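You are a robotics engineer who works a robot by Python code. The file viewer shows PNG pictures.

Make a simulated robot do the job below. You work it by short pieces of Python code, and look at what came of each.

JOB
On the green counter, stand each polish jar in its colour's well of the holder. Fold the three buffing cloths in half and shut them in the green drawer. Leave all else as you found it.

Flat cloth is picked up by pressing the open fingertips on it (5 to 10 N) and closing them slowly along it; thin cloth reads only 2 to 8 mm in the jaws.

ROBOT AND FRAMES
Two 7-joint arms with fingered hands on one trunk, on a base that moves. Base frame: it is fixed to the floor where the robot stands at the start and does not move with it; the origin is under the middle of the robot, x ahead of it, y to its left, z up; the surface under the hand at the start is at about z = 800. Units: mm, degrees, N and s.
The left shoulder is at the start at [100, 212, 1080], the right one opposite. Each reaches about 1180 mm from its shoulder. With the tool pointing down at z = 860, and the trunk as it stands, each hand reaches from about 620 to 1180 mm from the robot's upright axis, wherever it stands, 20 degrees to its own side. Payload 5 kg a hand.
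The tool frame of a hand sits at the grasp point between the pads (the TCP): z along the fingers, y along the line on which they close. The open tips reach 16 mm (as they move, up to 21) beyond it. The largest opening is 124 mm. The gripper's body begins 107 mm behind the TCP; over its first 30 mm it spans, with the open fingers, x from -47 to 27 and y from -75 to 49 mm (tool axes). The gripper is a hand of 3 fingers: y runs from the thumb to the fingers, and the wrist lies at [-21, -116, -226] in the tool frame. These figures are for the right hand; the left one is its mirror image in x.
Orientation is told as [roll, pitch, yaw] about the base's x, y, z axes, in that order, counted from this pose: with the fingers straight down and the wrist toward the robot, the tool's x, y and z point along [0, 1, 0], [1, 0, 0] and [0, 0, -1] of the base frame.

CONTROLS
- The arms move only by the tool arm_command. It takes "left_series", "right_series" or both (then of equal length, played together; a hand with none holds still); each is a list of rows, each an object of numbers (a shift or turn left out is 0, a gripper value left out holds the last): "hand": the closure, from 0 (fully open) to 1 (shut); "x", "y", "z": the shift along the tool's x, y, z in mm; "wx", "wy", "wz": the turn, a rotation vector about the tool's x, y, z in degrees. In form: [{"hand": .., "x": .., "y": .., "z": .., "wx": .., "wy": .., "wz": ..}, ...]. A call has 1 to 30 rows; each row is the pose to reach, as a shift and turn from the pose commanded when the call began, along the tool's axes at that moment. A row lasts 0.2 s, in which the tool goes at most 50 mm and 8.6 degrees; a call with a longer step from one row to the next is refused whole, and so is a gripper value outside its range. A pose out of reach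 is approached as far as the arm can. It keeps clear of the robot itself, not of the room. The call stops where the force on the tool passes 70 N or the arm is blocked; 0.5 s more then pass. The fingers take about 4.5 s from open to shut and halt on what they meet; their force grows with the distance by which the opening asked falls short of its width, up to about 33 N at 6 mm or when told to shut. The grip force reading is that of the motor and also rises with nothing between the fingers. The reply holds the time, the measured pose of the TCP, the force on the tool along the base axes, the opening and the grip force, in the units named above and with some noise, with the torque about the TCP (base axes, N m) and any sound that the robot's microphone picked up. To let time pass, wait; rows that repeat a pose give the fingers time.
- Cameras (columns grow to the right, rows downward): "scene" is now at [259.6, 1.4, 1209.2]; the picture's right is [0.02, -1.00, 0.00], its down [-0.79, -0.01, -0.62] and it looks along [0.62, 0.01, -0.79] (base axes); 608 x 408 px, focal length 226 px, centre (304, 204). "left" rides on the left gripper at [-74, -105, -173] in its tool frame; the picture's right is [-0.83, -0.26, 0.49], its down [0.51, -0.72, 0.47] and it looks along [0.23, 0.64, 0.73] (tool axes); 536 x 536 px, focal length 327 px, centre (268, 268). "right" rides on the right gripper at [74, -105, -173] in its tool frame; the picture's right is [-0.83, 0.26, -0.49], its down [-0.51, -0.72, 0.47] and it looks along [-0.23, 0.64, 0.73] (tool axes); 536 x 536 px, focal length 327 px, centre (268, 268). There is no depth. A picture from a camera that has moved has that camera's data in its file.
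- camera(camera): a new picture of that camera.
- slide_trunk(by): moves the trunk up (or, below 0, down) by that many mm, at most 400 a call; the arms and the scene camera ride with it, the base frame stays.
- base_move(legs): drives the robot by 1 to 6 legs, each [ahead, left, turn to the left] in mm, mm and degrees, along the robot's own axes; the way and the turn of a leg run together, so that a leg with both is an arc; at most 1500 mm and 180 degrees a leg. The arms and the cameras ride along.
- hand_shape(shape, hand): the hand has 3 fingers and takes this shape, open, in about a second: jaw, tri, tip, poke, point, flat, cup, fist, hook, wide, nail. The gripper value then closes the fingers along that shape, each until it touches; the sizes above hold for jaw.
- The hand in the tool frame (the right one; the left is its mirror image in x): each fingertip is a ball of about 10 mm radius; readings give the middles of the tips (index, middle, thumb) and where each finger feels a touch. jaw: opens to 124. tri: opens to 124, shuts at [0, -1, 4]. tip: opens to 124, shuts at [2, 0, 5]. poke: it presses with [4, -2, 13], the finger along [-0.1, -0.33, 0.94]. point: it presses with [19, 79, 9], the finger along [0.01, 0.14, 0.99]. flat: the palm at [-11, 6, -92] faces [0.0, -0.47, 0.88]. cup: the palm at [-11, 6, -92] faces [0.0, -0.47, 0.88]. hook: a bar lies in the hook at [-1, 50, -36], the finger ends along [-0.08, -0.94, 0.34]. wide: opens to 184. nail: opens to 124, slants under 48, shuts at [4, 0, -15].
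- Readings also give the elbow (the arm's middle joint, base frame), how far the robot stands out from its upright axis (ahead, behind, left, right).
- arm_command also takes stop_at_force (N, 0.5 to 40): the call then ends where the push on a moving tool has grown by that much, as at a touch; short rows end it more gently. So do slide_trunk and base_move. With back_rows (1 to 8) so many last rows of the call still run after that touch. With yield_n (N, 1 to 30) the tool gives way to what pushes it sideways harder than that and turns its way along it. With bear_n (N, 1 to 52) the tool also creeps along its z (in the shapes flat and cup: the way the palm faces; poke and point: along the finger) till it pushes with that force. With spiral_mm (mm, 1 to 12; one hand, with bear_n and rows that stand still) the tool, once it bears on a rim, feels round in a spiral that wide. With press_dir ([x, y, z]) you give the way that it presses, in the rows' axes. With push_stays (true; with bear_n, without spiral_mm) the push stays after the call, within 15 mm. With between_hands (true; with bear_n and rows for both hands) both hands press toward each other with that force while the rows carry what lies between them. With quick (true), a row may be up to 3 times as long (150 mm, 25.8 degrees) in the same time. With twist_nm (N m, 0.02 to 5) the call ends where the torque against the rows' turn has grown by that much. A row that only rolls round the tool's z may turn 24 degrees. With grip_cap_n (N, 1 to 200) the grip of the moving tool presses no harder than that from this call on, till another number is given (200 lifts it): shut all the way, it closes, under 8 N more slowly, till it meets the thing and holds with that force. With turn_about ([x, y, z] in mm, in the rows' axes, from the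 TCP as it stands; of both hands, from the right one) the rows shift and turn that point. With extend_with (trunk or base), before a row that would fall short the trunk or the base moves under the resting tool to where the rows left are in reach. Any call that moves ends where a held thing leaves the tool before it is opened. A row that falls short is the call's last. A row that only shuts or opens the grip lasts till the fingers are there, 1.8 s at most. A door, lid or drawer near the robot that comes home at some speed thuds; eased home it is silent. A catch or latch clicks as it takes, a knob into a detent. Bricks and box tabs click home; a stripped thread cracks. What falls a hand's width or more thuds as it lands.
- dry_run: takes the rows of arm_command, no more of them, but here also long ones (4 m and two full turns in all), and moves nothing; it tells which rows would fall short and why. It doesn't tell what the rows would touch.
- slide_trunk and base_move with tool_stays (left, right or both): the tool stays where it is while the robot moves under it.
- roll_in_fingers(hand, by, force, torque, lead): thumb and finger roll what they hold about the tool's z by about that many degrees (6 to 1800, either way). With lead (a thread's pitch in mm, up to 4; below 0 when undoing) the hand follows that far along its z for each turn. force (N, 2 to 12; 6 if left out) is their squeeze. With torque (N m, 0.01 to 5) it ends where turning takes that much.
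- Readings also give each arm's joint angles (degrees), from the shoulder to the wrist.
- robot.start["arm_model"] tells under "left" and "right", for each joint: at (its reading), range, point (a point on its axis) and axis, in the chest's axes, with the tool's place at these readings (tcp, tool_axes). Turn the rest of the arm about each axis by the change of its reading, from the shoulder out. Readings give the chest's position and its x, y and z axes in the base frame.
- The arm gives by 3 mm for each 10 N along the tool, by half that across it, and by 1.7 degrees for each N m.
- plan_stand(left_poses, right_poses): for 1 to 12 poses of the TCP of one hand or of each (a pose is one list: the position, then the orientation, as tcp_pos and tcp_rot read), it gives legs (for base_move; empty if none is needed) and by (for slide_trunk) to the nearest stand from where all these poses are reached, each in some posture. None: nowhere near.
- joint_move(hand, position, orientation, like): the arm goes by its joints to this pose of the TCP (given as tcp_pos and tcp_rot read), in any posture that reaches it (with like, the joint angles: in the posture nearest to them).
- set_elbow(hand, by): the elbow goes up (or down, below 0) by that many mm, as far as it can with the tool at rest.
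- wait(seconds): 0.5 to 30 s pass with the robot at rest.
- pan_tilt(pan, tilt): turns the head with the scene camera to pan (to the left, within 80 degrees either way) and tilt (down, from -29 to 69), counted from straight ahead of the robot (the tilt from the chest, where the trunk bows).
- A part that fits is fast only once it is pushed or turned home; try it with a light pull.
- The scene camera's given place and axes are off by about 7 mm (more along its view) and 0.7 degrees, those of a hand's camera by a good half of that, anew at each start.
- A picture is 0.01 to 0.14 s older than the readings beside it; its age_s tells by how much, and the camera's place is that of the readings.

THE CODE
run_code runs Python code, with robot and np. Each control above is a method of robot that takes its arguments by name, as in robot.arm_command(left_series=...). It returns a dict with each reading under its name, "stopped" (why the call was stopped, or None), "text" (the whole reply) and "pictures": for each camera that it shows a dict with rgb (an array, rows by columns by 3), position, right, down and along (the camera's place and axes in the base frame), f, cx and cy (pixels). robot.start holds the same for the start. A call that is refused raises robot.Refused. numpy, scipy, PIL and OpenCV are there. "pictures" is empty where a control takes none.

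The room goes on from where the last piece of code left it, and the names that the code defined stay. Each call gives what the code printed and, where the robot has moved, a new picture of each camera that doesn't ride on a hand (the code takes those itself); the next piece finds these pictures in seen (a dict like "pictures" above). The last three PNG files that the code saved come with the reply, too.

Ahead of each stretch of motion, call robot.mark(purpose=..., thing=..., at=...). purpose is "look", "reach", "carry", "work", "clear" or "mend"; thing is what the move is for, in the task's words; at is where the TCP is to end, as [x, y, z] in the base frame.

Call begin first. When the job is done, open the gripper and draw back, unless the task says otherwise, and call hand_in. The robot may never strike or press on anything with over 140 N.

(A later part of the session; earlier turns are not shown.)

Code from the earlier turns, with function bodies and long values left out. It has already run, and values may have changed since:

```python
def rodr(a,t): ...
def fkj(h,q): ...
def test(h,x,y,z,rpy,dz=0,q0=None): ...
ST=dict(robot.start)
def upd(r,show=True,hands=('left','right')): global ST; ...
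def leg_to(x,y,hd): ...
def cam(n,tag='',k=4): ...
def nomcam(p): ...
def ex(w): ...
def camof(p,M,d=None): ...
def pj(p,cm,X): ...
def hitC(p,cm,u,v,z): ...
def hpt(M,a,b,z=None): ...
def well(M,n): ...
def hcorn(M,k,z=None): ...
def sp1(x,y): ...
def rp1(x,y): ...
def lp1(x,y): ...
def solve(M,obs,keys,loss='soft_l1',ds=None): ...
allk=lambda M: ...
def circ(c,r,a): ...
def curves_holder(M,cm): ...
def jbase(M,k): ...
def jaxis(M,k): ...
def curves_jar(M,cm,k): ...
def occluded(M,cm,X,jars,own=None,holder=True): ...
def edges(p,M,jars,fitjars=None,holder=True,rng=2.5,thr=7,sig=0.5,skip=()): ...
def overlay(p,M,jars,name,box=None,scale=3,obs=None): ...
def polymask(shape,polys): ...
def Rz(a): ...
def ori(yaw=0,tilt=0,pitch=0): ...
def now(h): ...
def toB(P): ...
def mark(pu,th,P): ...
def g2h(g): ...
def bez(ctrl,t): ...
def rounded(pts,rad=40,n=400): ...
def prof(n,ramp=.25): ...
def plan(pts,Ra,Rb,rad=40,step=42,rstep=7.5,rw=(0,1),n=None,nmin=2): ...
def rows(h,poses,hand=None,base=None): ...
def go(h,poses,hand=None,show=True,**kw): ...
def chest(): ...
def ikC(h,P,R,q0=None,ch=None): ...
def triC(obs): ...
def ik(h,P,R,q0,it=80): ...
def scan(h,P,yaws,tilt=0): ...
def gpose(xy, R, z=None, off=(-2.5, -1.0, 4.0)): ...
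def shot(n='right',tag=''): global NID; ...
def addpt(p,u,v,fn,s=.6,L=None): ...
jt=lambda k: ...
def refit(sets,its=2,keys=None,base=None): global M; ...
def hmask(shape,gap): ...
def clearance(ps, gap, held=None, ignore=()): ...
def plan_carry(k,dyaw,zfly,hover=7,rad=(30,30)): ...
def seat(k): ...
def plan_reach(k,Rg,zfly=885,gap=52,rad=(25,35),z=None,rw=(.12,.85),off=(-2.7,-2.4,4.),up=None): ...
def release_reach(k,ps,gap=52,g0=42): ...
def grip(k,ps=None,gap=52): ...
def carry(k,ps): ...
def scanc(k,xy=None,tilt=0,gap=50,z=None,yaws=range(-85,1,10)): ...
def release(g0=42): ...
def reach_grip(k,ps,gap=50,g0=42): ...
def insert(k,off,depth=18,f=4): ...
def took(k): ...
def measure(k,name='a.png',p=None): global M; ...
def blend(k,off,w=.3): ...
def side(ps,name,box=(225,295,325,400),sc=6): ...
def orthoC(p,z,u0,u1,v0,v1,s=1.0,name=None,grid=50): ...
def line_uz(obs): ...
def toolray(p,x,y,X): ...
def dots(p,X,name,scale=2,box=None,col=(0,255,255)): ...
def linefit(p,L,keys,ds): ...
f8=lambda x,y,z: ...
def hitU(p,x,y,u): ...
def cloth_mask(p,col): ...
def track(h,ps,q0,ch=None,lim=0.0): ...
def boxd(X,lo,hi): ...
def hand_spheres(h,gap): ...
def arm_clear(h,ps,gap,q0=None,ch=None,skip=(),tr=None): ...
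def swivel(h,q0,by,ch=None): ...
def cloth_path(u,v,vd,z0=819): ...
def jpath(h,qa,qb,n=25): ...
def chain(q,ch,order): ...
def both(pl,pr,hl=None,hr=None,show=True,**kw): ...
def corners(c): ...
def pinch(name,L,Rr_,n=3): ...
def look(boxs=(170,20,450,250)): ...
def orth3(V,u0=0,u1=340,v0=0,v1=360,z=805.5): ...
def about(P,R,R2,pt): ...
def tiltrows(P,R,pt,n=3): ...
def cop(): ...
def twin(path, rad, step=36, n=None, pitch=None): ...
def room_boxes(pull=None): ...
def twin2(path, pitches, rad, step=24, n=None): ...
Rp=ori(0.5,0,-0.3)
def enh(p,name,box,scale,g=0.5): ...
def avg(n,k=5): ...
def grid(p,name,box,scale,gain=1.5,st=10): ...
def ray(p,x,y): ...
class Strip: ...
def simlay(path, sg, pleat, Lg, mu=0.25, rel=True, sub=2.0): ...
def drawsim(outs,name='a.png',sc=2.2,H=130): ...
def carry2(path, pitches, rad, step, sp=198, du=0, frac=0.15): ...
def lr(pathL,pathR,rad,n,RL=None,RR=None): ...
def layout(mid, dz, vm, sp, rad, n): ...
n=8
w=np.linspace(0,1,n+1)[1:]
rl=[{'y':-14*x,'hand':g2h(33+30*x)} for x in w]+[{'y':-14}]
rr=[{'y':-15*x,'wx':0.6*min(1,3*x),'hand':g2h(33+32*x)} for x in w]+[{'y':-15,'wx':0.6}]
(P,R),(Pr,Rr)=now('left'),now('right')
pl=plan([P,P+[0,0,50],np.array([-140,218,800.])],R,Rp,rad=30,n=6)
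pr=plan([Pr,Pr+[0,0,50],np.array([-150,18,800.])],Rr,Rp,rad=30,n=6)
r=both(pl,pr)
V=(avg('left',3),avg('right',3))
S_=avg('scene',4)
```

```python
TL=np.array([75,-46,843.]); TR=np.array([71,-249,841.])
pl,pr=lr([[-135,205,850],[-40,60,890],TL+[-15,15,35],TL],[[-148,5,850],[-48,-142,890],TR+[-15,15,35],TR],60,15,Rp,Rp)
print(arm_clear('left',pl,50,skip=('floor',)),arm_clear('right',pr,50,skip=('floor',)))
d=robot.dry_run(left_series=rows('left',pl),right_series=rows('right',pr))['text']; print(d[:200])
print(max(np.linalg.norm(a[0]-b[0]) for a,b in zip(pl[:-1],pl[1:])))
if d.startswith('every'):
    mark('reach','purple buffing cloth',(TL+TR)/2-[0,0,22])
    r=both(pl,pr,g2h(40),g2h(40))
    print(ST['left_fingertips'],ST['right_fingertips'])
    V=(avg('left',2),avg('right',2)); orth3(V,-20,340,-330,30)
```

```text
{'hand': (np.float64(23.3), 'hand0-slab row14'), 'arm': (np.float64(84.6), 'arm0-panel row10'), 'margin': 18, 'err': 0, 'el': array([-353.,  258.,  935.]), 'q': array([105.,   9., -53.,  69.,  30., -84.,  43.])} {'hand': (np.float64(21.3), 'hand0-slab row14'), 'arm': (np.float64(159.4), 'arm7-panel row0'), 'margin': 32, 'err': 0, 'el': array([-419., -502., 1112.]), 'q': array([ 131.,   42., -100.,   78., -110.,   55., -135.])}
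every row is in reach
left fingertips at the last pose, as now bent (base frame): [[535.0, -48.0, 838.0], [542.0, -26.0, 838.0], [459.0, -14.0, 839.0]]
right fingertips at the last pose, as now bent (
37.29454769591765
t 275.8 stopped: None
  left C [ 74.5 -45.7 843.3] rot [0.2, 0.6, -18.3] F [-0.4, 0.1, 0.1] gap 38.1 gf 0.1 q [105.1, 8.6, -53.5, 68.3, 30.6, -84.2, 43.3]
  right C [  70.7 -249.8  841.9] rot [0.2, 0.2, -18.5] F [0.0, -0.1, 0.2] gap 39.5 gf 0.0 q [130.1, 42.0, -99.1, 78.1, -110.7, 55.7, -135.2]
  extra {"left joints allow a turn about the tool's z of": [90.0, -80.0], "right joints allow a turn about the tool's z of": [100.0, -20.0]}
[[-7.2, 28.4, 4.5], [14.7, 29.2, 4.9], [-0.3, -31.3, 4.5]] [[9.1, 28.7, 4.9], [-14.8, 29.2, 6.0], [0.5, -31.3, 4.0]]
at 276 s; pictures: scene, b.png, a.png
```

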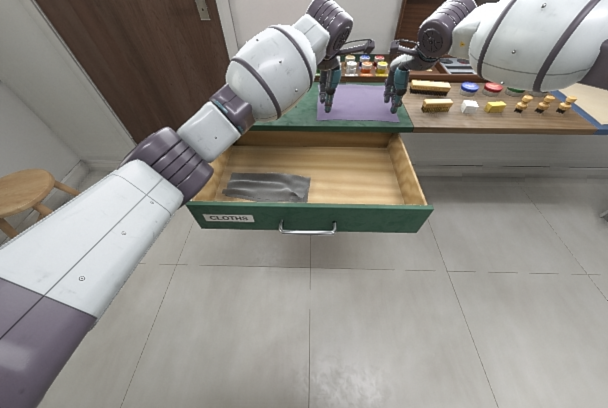

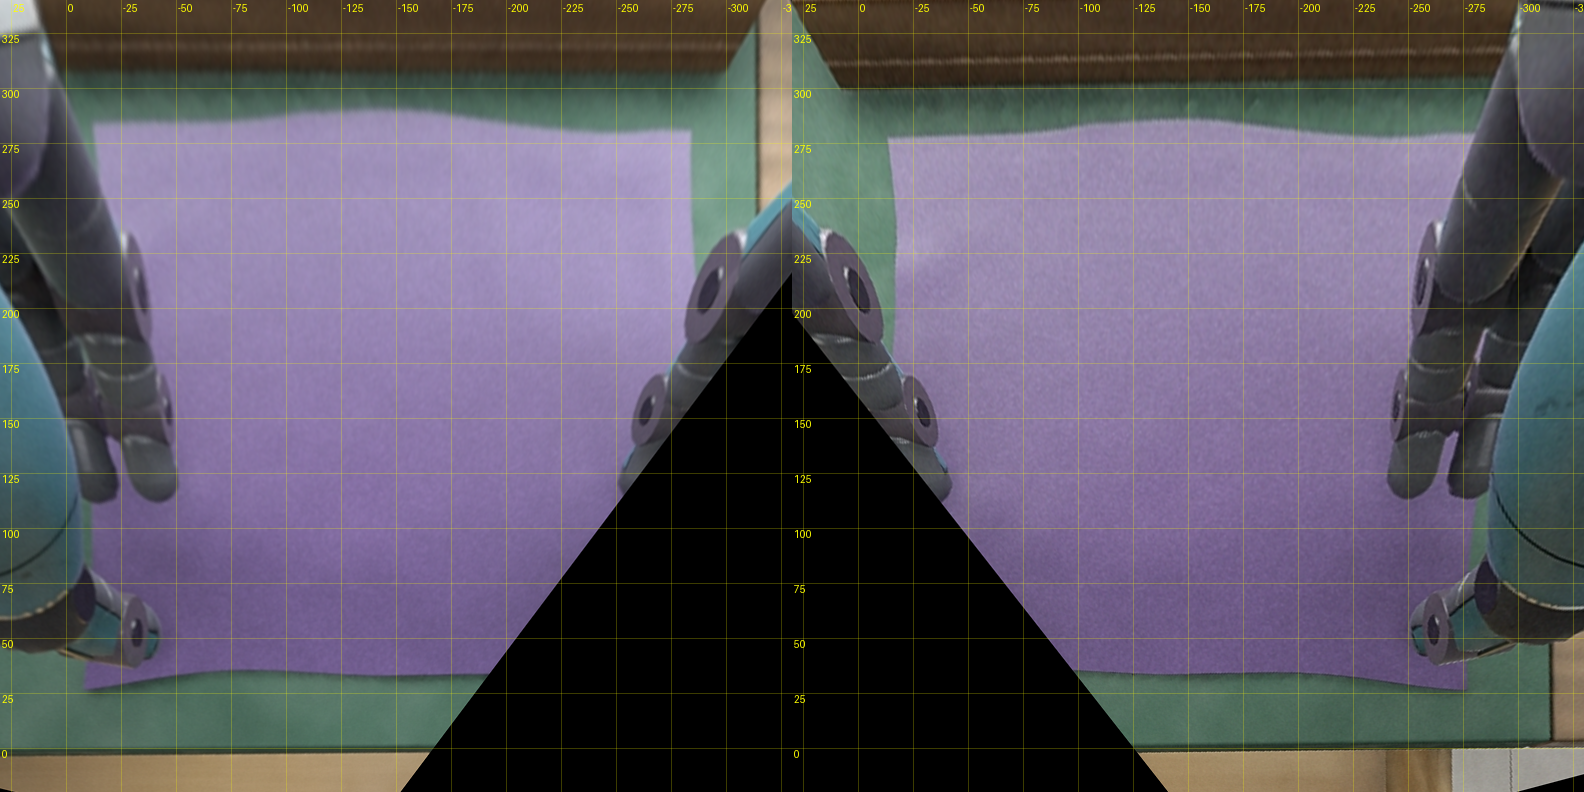

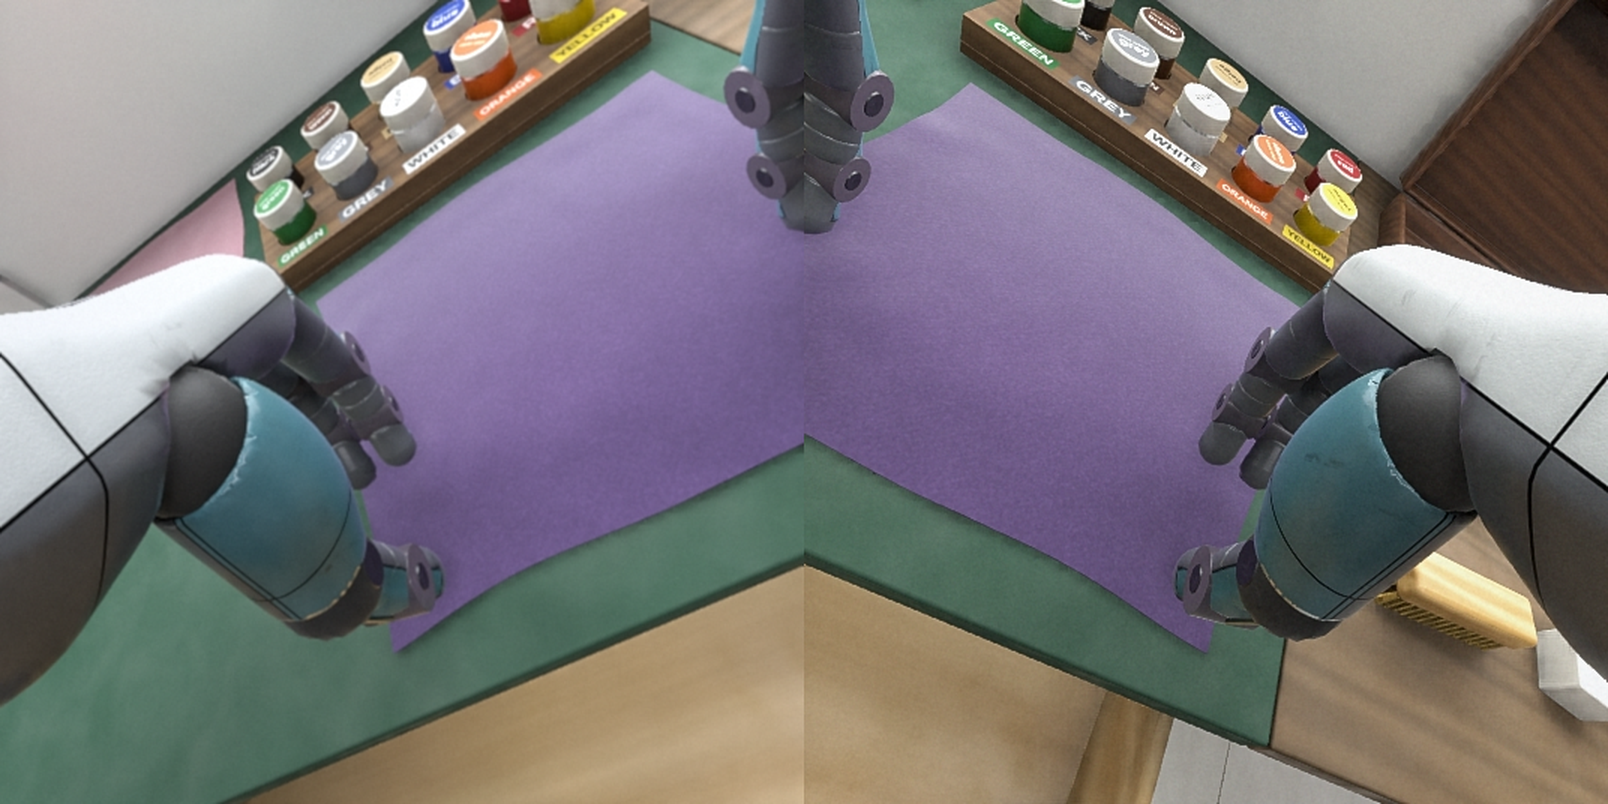

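```python
(P,R),(Pr,Rr)=now('left'),now('right')
TL=np.array([76,-43,827.]); TR=np.array([70,-245,824.5])
r=both(plan([P,TL],R,Rp,n=2),plan([Pr,TR],Rr,Rp,n=2),show=False)
rr=[{}]*6+[{'hand':1.0}]*3
r=upd(robot.arm_command(left_series=rr,right_series=rr,bear_n=6))
print(ST['left_fingertips'],ST['right_fingertips'])
V=(avg('left',2),avg('right',2)); orth3(V,-20,340,-330,30)
```

```text
t 281.4 stopped: stopped in row 9 (left hand): the held thing left the tool; the commanded pose is now the measured one
  left C [ 76.4 -44.3 821.2] rot [-0.4, 0.0, -18.4] F [0.4, -0.8, 3.4] gap 1.8 gf 0.0 q [103.3, 8.9, -53.6, 68.4, 29.5, -82.0, 43.6]
  right C [  69.9 -244.   818.4] rot [-0.3, 0.4, -18.1] F [-0.9, -0.9, 2.4] gap 0.3 gf 32.9 q [129.2, 41.3, -100.5, 77.9, -111.7, 54.2, -134.2]
  extra {'left_mean force': [0.02, -0.27, 4.91], 'right_mean force': [0.6, -0.2, 4.85], "left joints allow a turn about the tool's z of": [90.0, -80.0], "right joints allow a turn about the tool's z of": [100.0, -20.0], 'stopped in row 9 (left hand)': 'the held thing left the tool; the commanded pose is now the measured one'}
[[-7.9, 10.2, 4.8], [15.2, 16.8, 4.0], [0.6, -6.7, 3.1]] [[13.9, 5.0, 3.0], [-11.8, 1.4, 4.2], [5.0, -5.7, 0.5]]
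at 281 s; pictures: scene, b.png, a.png
```

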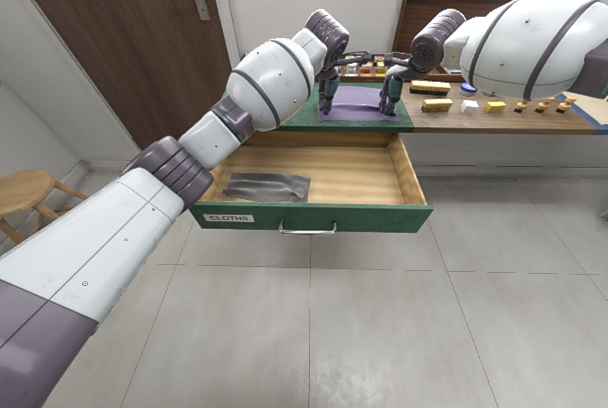

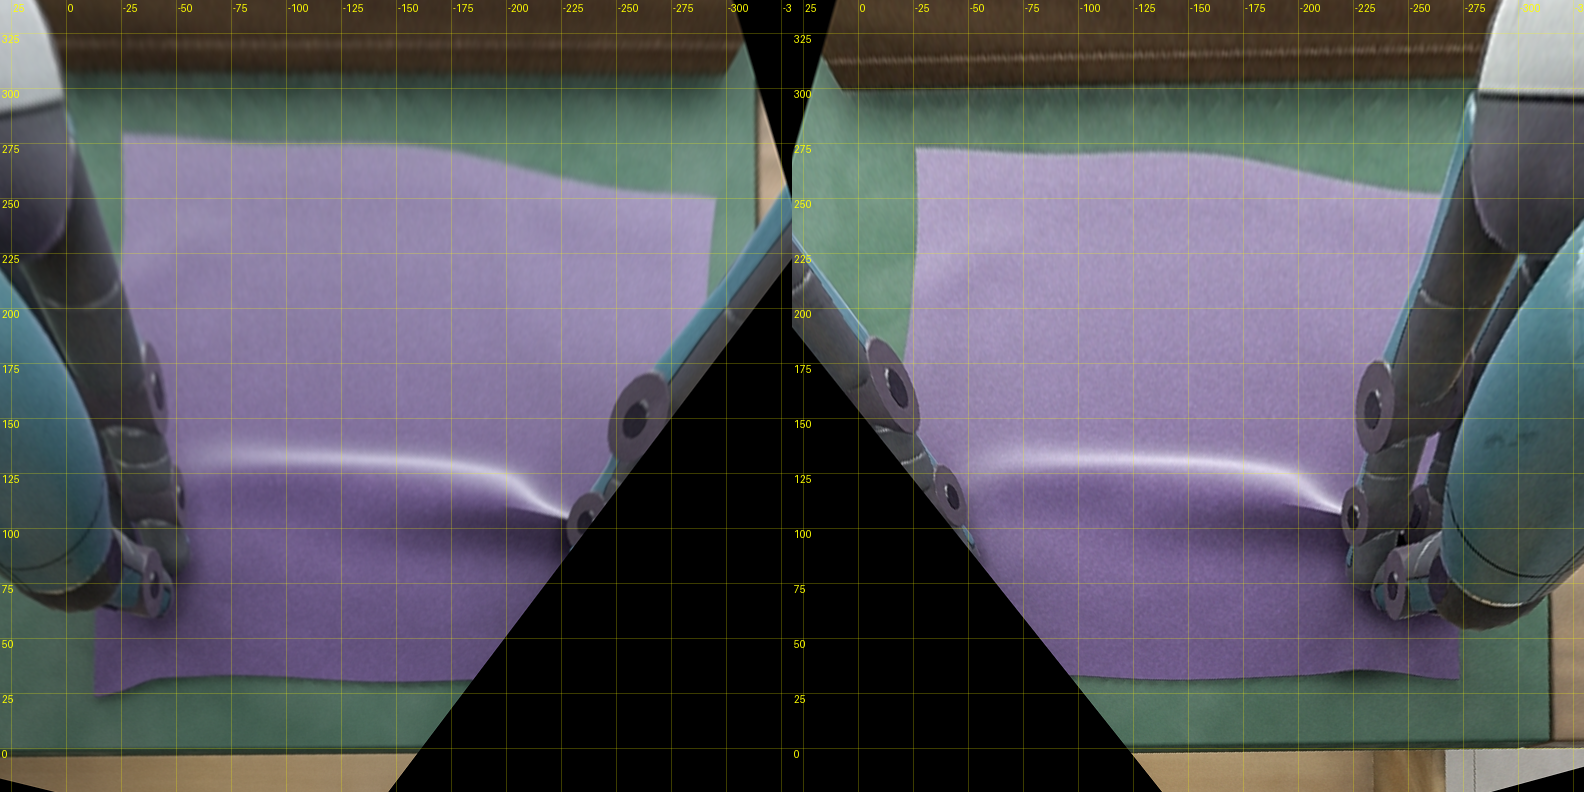

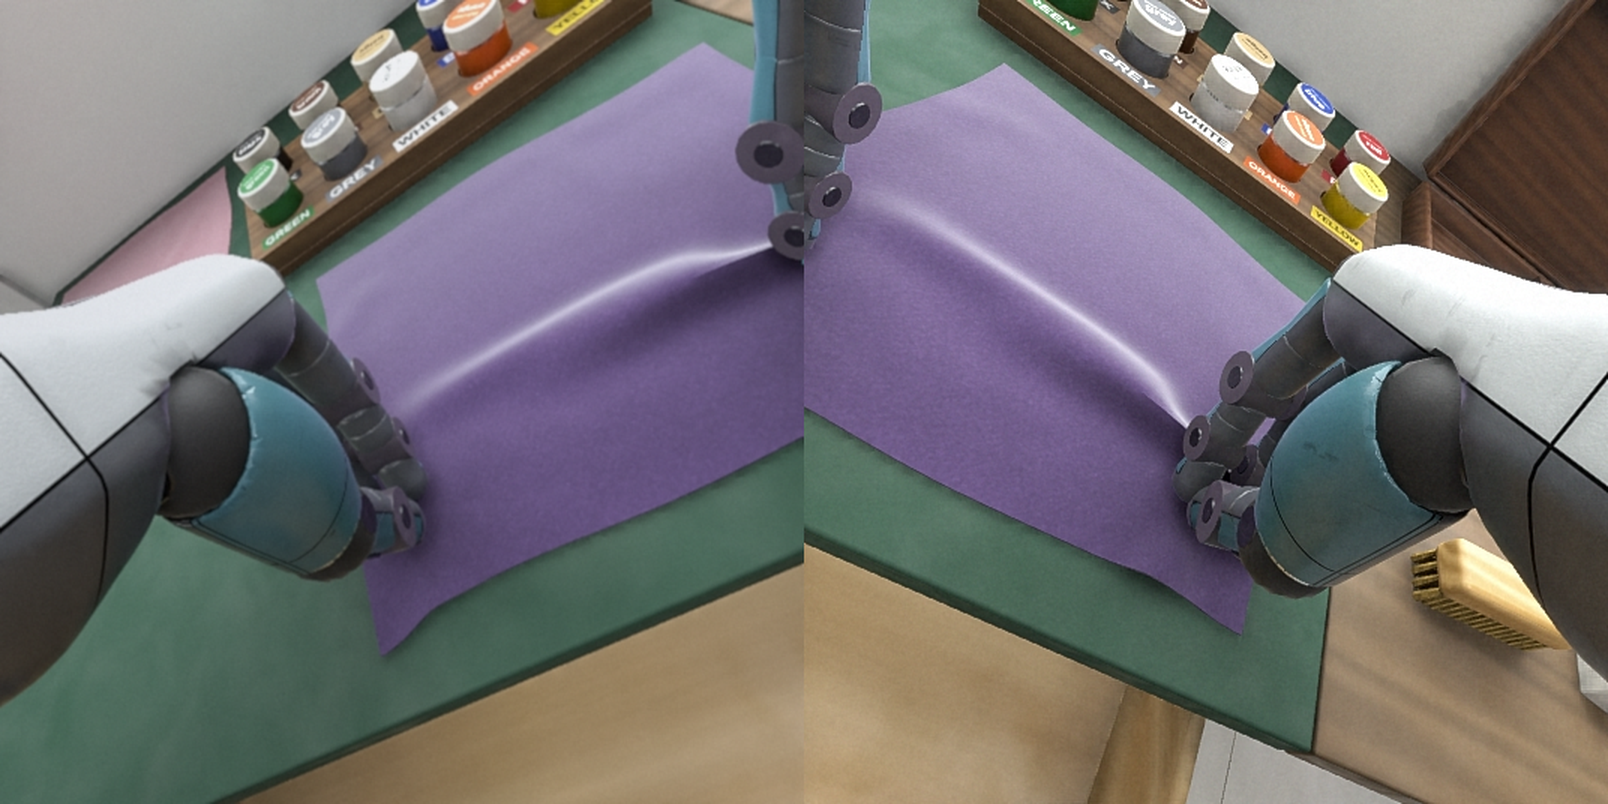

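```python
(P,R),(Pr,Rr)=now('left'),now('right'); Rs=ori(0.5,0,0.5)
mark('mend','purple buffing cloth',np.array([73,-144,820.]))
TL=np.array([76,-45,829.]); TR=np.array([70,-245,826.5])
pl=[(P+[0,0,7],R),(TL+[0,0,3],Rs),(TL+[0,0,3],Rs),(TL,Rs)]; pr=[(Pr+[0,0,7],Rr),(TR+[0,0,3],Rs),(TR+[0,0,3],Rs),(TR,Rs)]
r=both(pl,pr,[None,g2h(42),g2h(42),g2h(42)],[None,g2h(42),g2h(42),g2h(42)])
print(ST['left_fingertips'],ST['right_fingertips'])
T0={h:(np.array(ST[h+'_ft_force']),np.array(ST[h+'_torque'])) for h in('left','right')}
V=(avg('left',2),avg('right',2)); orth3(V,-20,340,-330,30)
```

```text
t 282.7 stopped: None
  left C [ 76.1 -44.8 827. ] rot [-0.2, -0.4, -18.4] F [-0.5, 0.1, -0.1] gap 41.3 gf 0.0 q [103.5, 9.0, -53.4, 69.0, 29.2, -82.4, 43.8]
  right C [  70.6 -244.4  825.5] rot [0.2, -0.6, -18.0] F [0.3, -0.2, 0.3] gap 39.5 gf 0.0 q [129.4, 41.9, -100.1, 78.8, -112.3, 53.8, -133.6]
  extra {"left joints allow a turn about the tool's z of": [90.0, -80.0], "right joints allow a turn about the tool's z of": [100.0, -20.0]}
[[-9.3, 30.3, 4.9], [14.8, 31.8, 4.4], [0.6, -31.7, 4.3]] [[8.7, 31.1, 5.0], [-15.9, 31.7, 4.6], [0.5, -32.3, 3.9]]
at 283 s; pictures: scene, b.png, a.png
```

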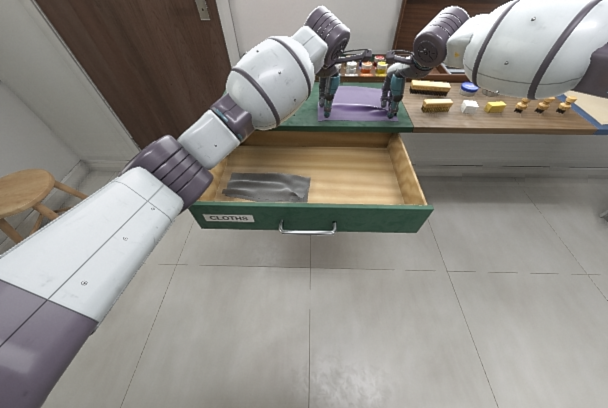

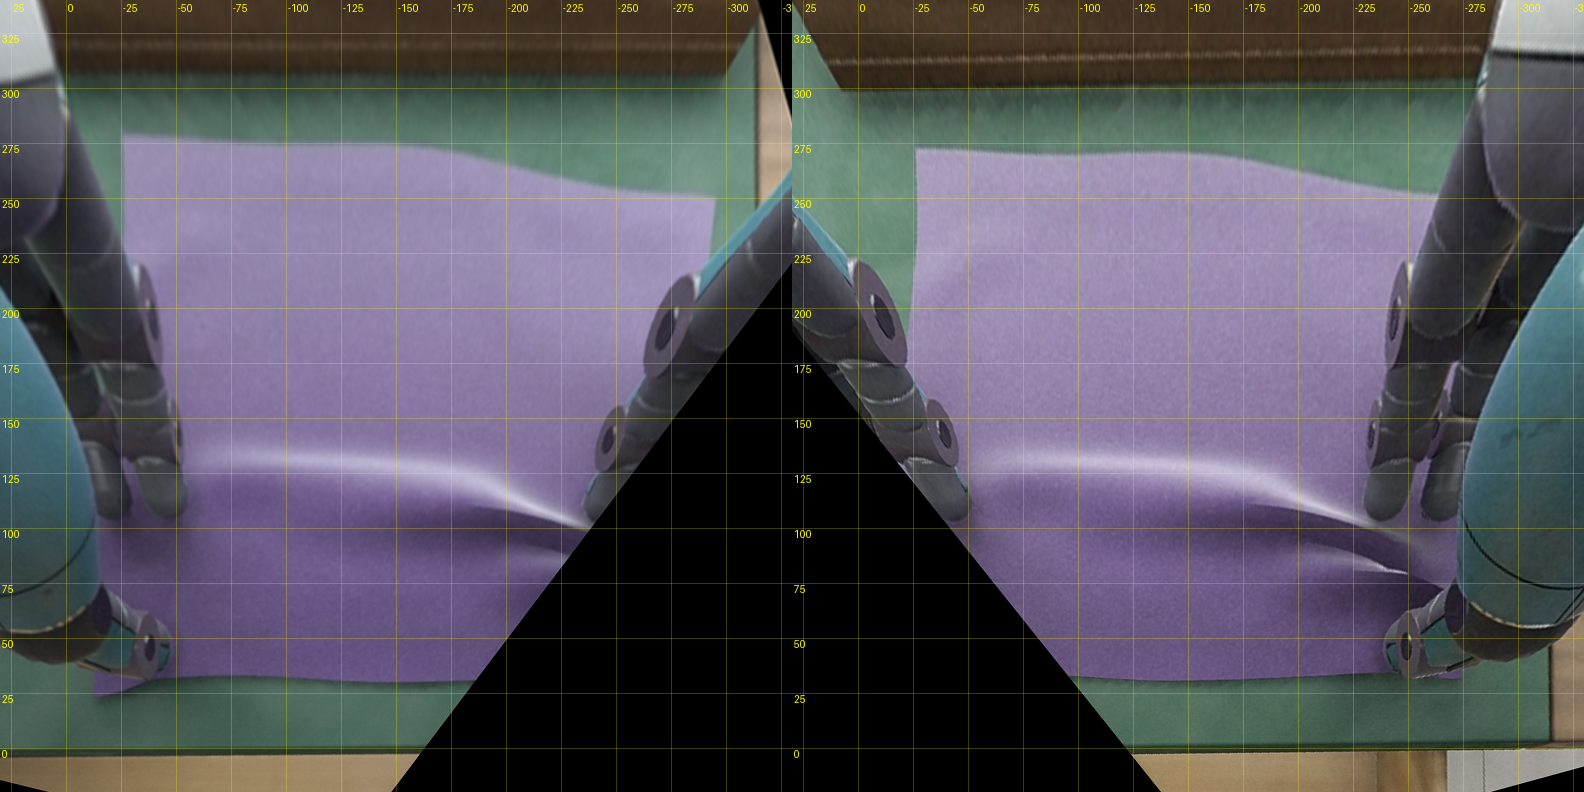

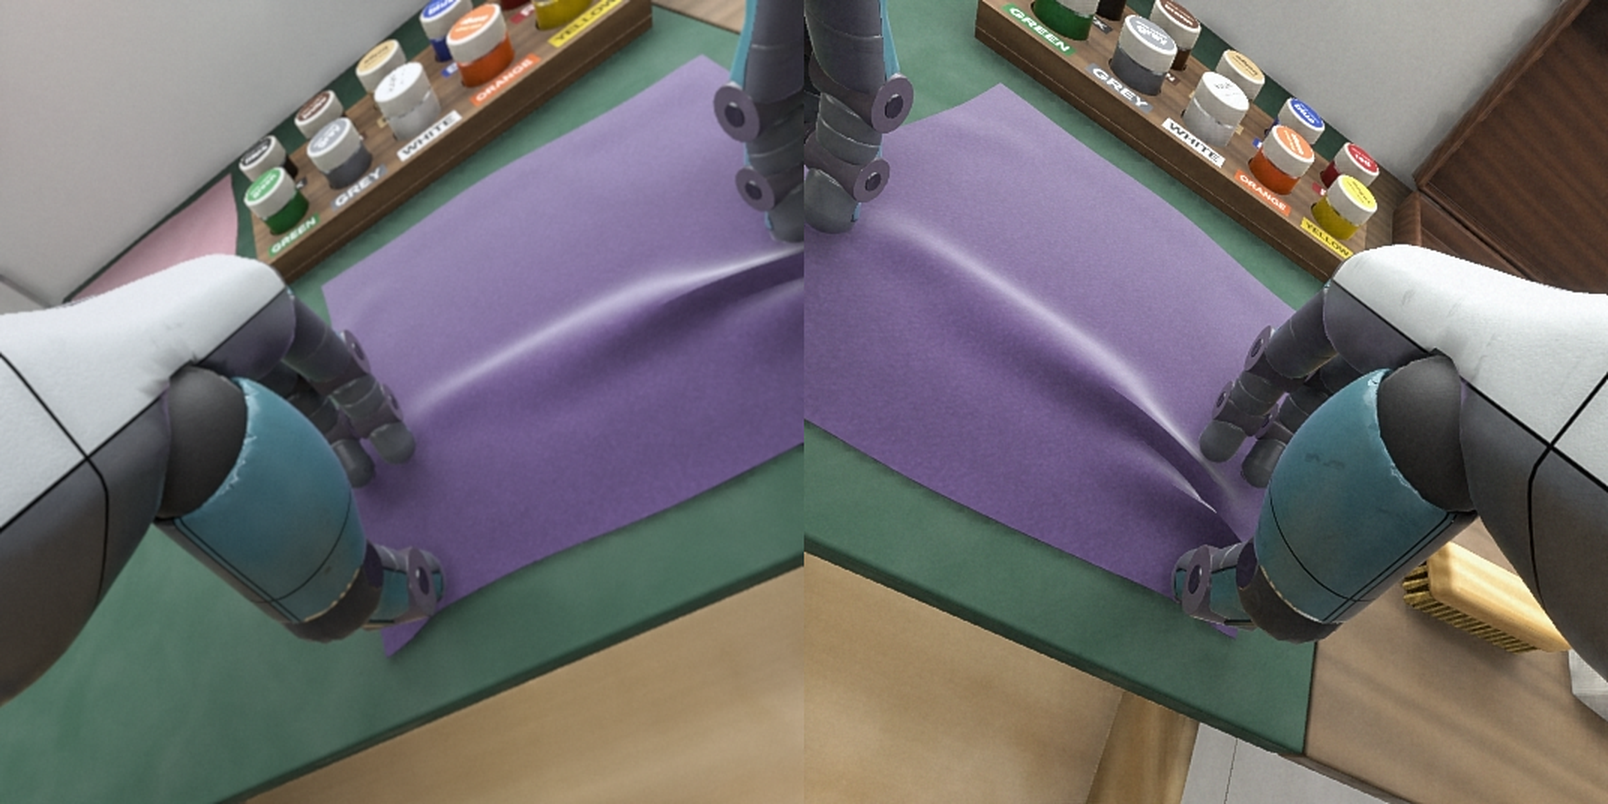

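```python
rl=[{}]*7; rr=[{'y':-4,'hand':g2h(31)}]+[{'y':-4}]*6
r=upd(robot.arm_command(left_series=rl,right_series=rr,bear_n=8)); cop()
print(ST['left_fingertips'],ST['right_fingertips'])
V=(avg('left',2),avg('right',2)); orth3(V,-20,340,-330,30)
```

```text
t 284.5 stopped: None
  left C [ 76.  -44.9 821.6] rot [0.2, -0.5, -18.4] F [-1.1, 0.6, 7.7] gap 42.0 gf 0.1 q [103.2, 8.8, -53.6, 68.5, 28.8, -82.0, 43.6]
  right C [  66.1 -243.7  819. ] rot [0.2, -0.6, -18.0] F [-0.4, -0.3, 5.2] gap 32.2 gf 0.0 q [128.9, 42.1, -100.2, 79.3, -112.9, 53.5, -133.0]
  extra {'left_mean force': [-0.18, -0.22, 6.16], 'right_mean force': [0.04, -0.25, 2.47], 'right_touch': [None, None, [3.6, -29.8, 16.1]], "left joints allow a turn about the tool's z of": [90.0, -80.0], "right joints allow a turn about the tool's z of": [100.0, -20.0]}
left F [-0.73  0.28  7.8 ] centre of pressure u -17.3 v 6.6
right F [-0.63 -0.32  4.9 ] centre of pressure u -15.5 v 1.5
[[-8.9, 31.0, 5.1], [14.8, 31.8, 4.4], [0.6, -31.7, 4.3]] [[8.7, 25.1, 4.8], [-16.6, 26.0, 4.3], [-0.7, -25.9, 2.5]]
at 285 s; pictures: scene, b.png, a.png
```

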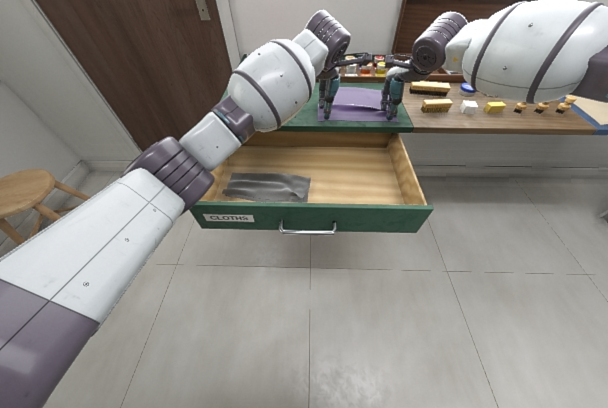

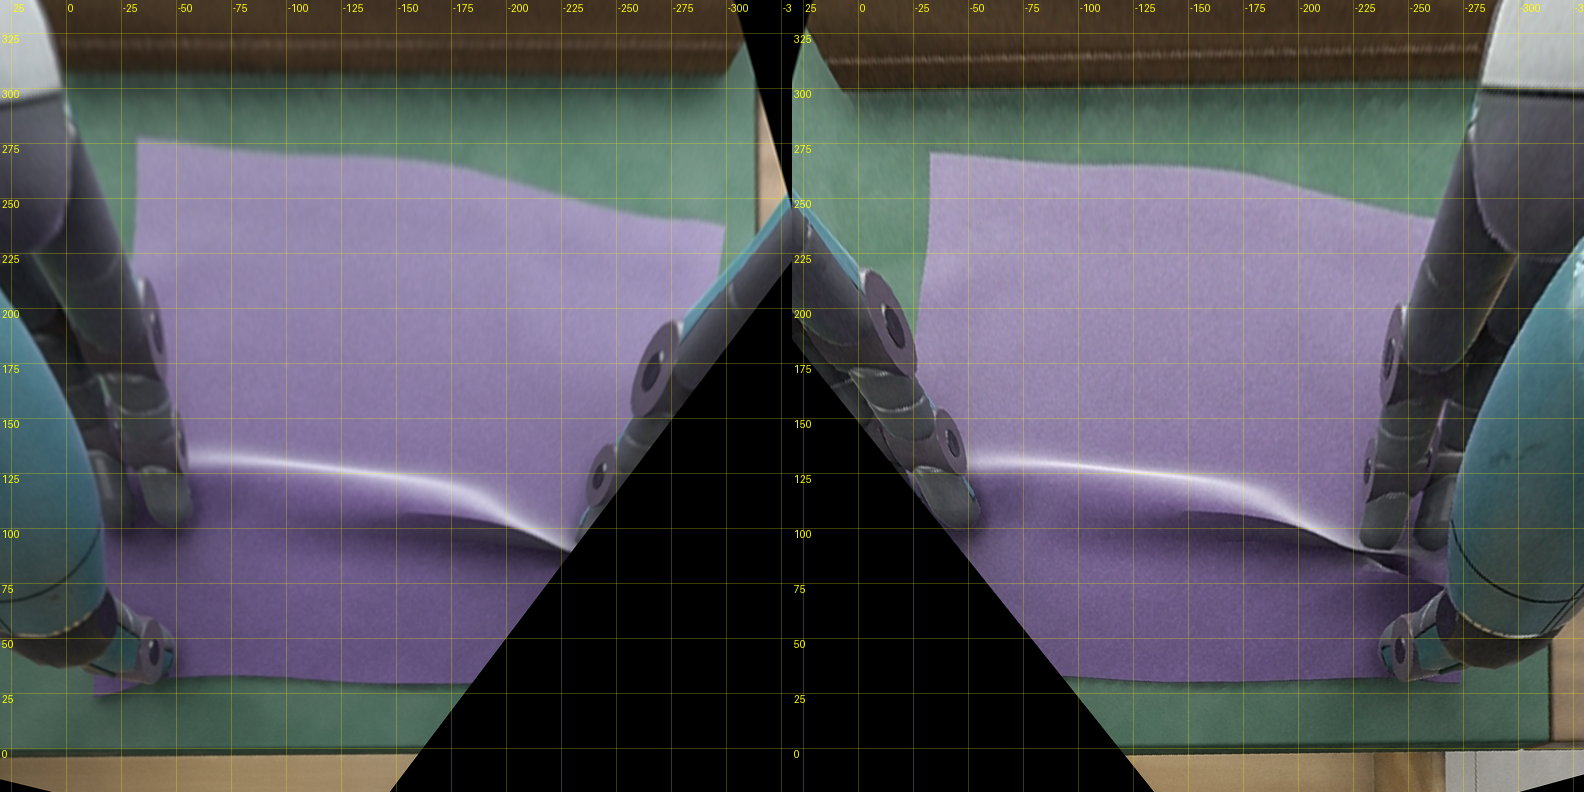

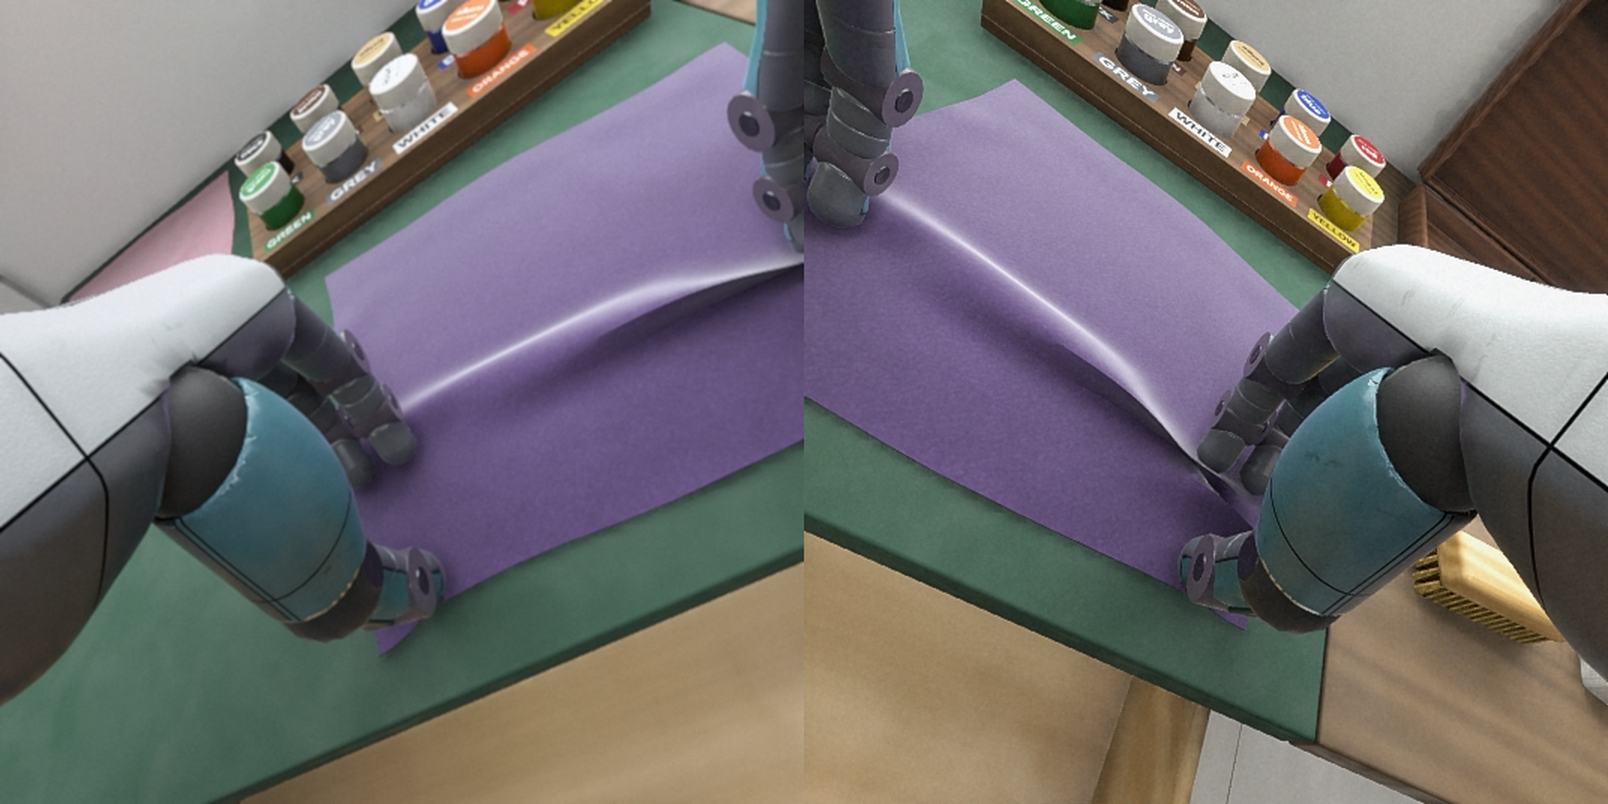

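```python
rr=[{'wx':0.35}]*2+[{'wx':0.35,'hand':1.0}]*3
r=upd(robot.arm_command(left_series=rr,right_series=rr,bear_n=8))
print(ST['left_fingertips'],ST['right_fingertips'])
V=(avg('left',2),avg('right',2)); orth3(V,-20,340,-330,30)
```

```text
t 288.1 stopped: None
  left C [ 76.4 -44.7 819.7] rot [0.0, -0.4, -18.4] F [-0.2, -1.8, 7.9] gap 12.6 gf 32.5 q [103.1, 8.7, -53.5, 68.3, 28.8, -81.8, 43.5]
  right C [  66.5 -242.3  819.4] rot [0.5, -0.5, -18.2] F [1.6, 1.0, 9.3] gap 0.0 gf 33.1 q [128.8, 42.0, -100.1, 79.2, -112.7, 53.6, -132.9]
  extra {'left_mean force': [0.5, -0.41, 7.28], 'right_mean force': [0.77, -0.01, 7.94], "left joints allow a turn about the tool's z of": [90.0, -80.0], "right joints allow a turn about the tool's z of": [100.0, -20.0]}
[[-9.1, 14.8, 3.2], [15.0, 15.7, 2.3], [-1.2, 4.8, -4.3]] [[7.8, 2.1, 4.9], [-17.3, -1.3, 3.1], [0.3, -14.5, 2.5]]
at 289 s; pictures: scene, b.png, a.png
```

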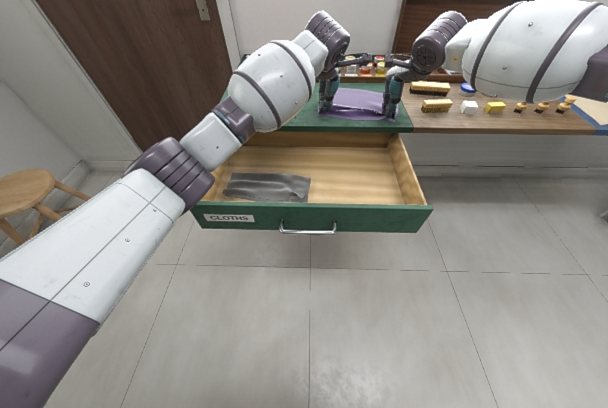

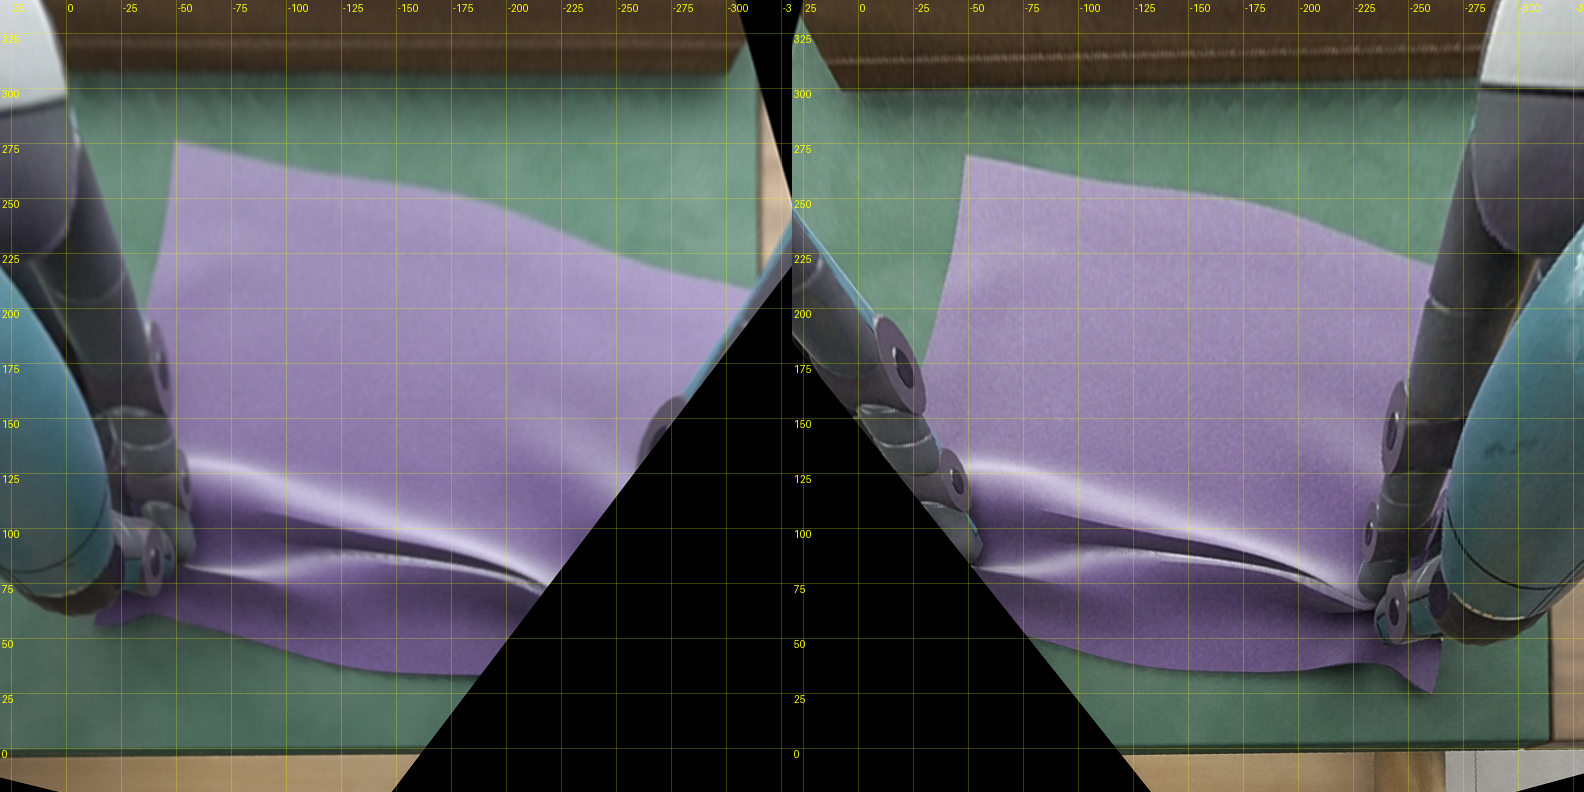

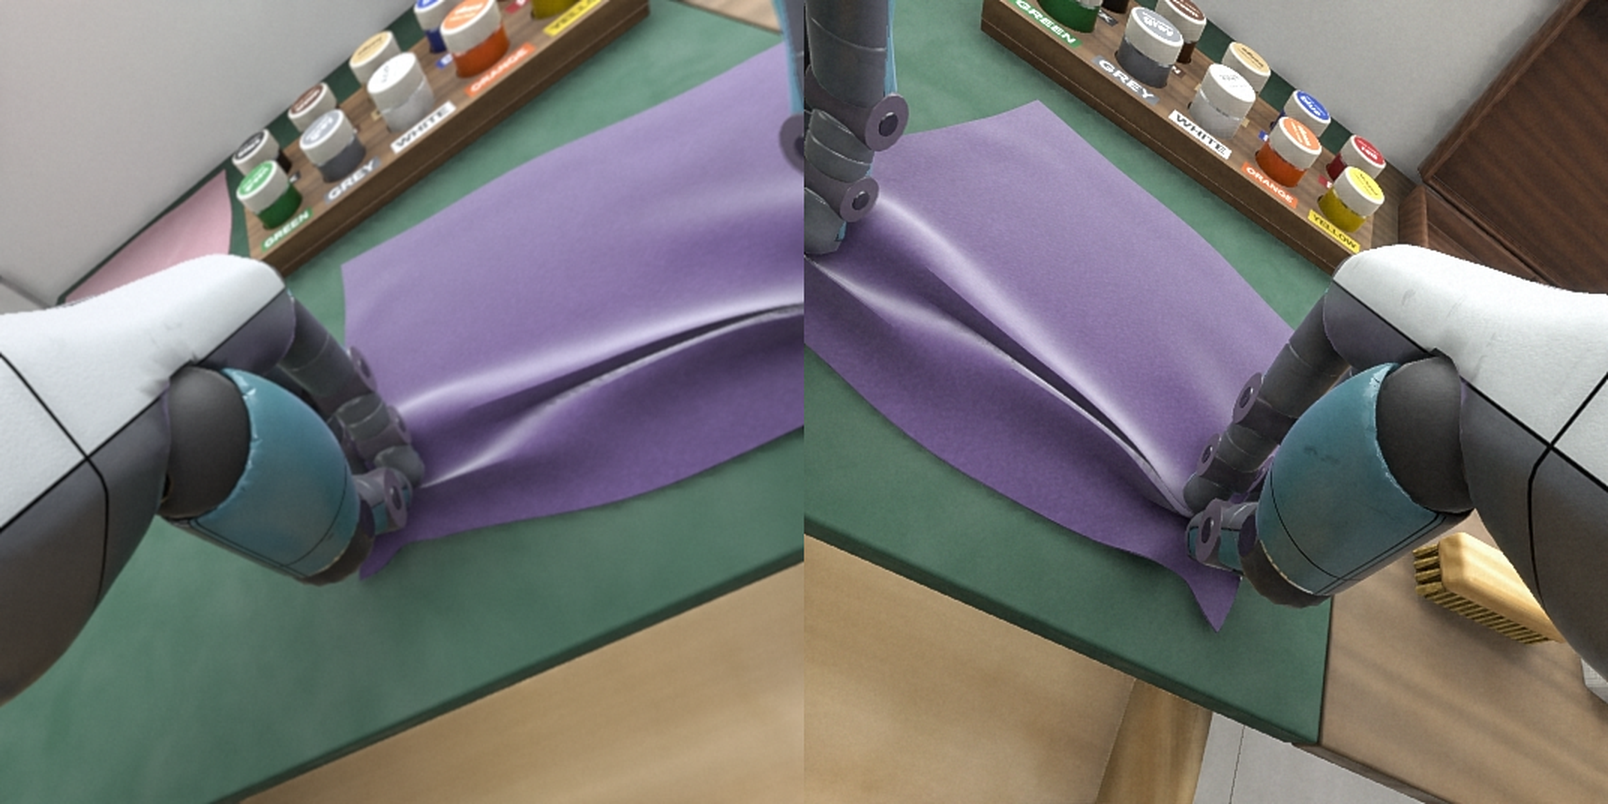

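```python
mark('carry','purple buffing cloth',np.array([-232,-131,925.]))
pl,pr=twin([np.zeros(3),np.array([-8,0,36.])],rad=5,step=14)
r=both(pl,pr)
print(ST['left_fingertips'],ST['right_fingertips'])
V=(avg('left',2),avg('right',2)); orth3(V,-20,340,-330,30); S_=avg('scene',3); grid(S_,'c.png',(300,70,420,135),9,1.1)
```

```text
t 290.0 stopped: None
  left C [ 67.9 -44.5 850.3] rot [0.1, 0.0, -18.4] F [-0.9, -0.5, -0.2] gap 6.3 gf 32.7 q [104.3, 9.0, -52.4, 70.5, 29.6, -85.3, 43.4]
  right C [  58.6 -243.7  849.3] rot [0.2, -0.2, -18.3] F [0.4, 0.1, 0.0] gap 0.0 gf 32.9 q [130.8, 43.1, -99.1, 81.2, -111.7, 56.4, -133.3]
  extra {"left joints allow a turn about the tool's z of": [90.0, -80.0], "right joints allow a turn about the tool's z of": [100.0, -20.0]}
[[-10.5, 13.8, 3.8], [15.5, 14.4, 3.4], [0.3, 6.1, -2.7]] [[8.5, 2.9, 5.4], [-16.9, -0.6, 3.5], [0.3, -14.5, 2.5]]
at 290 s; pictures: scene, b.png, a.png, c.png
```

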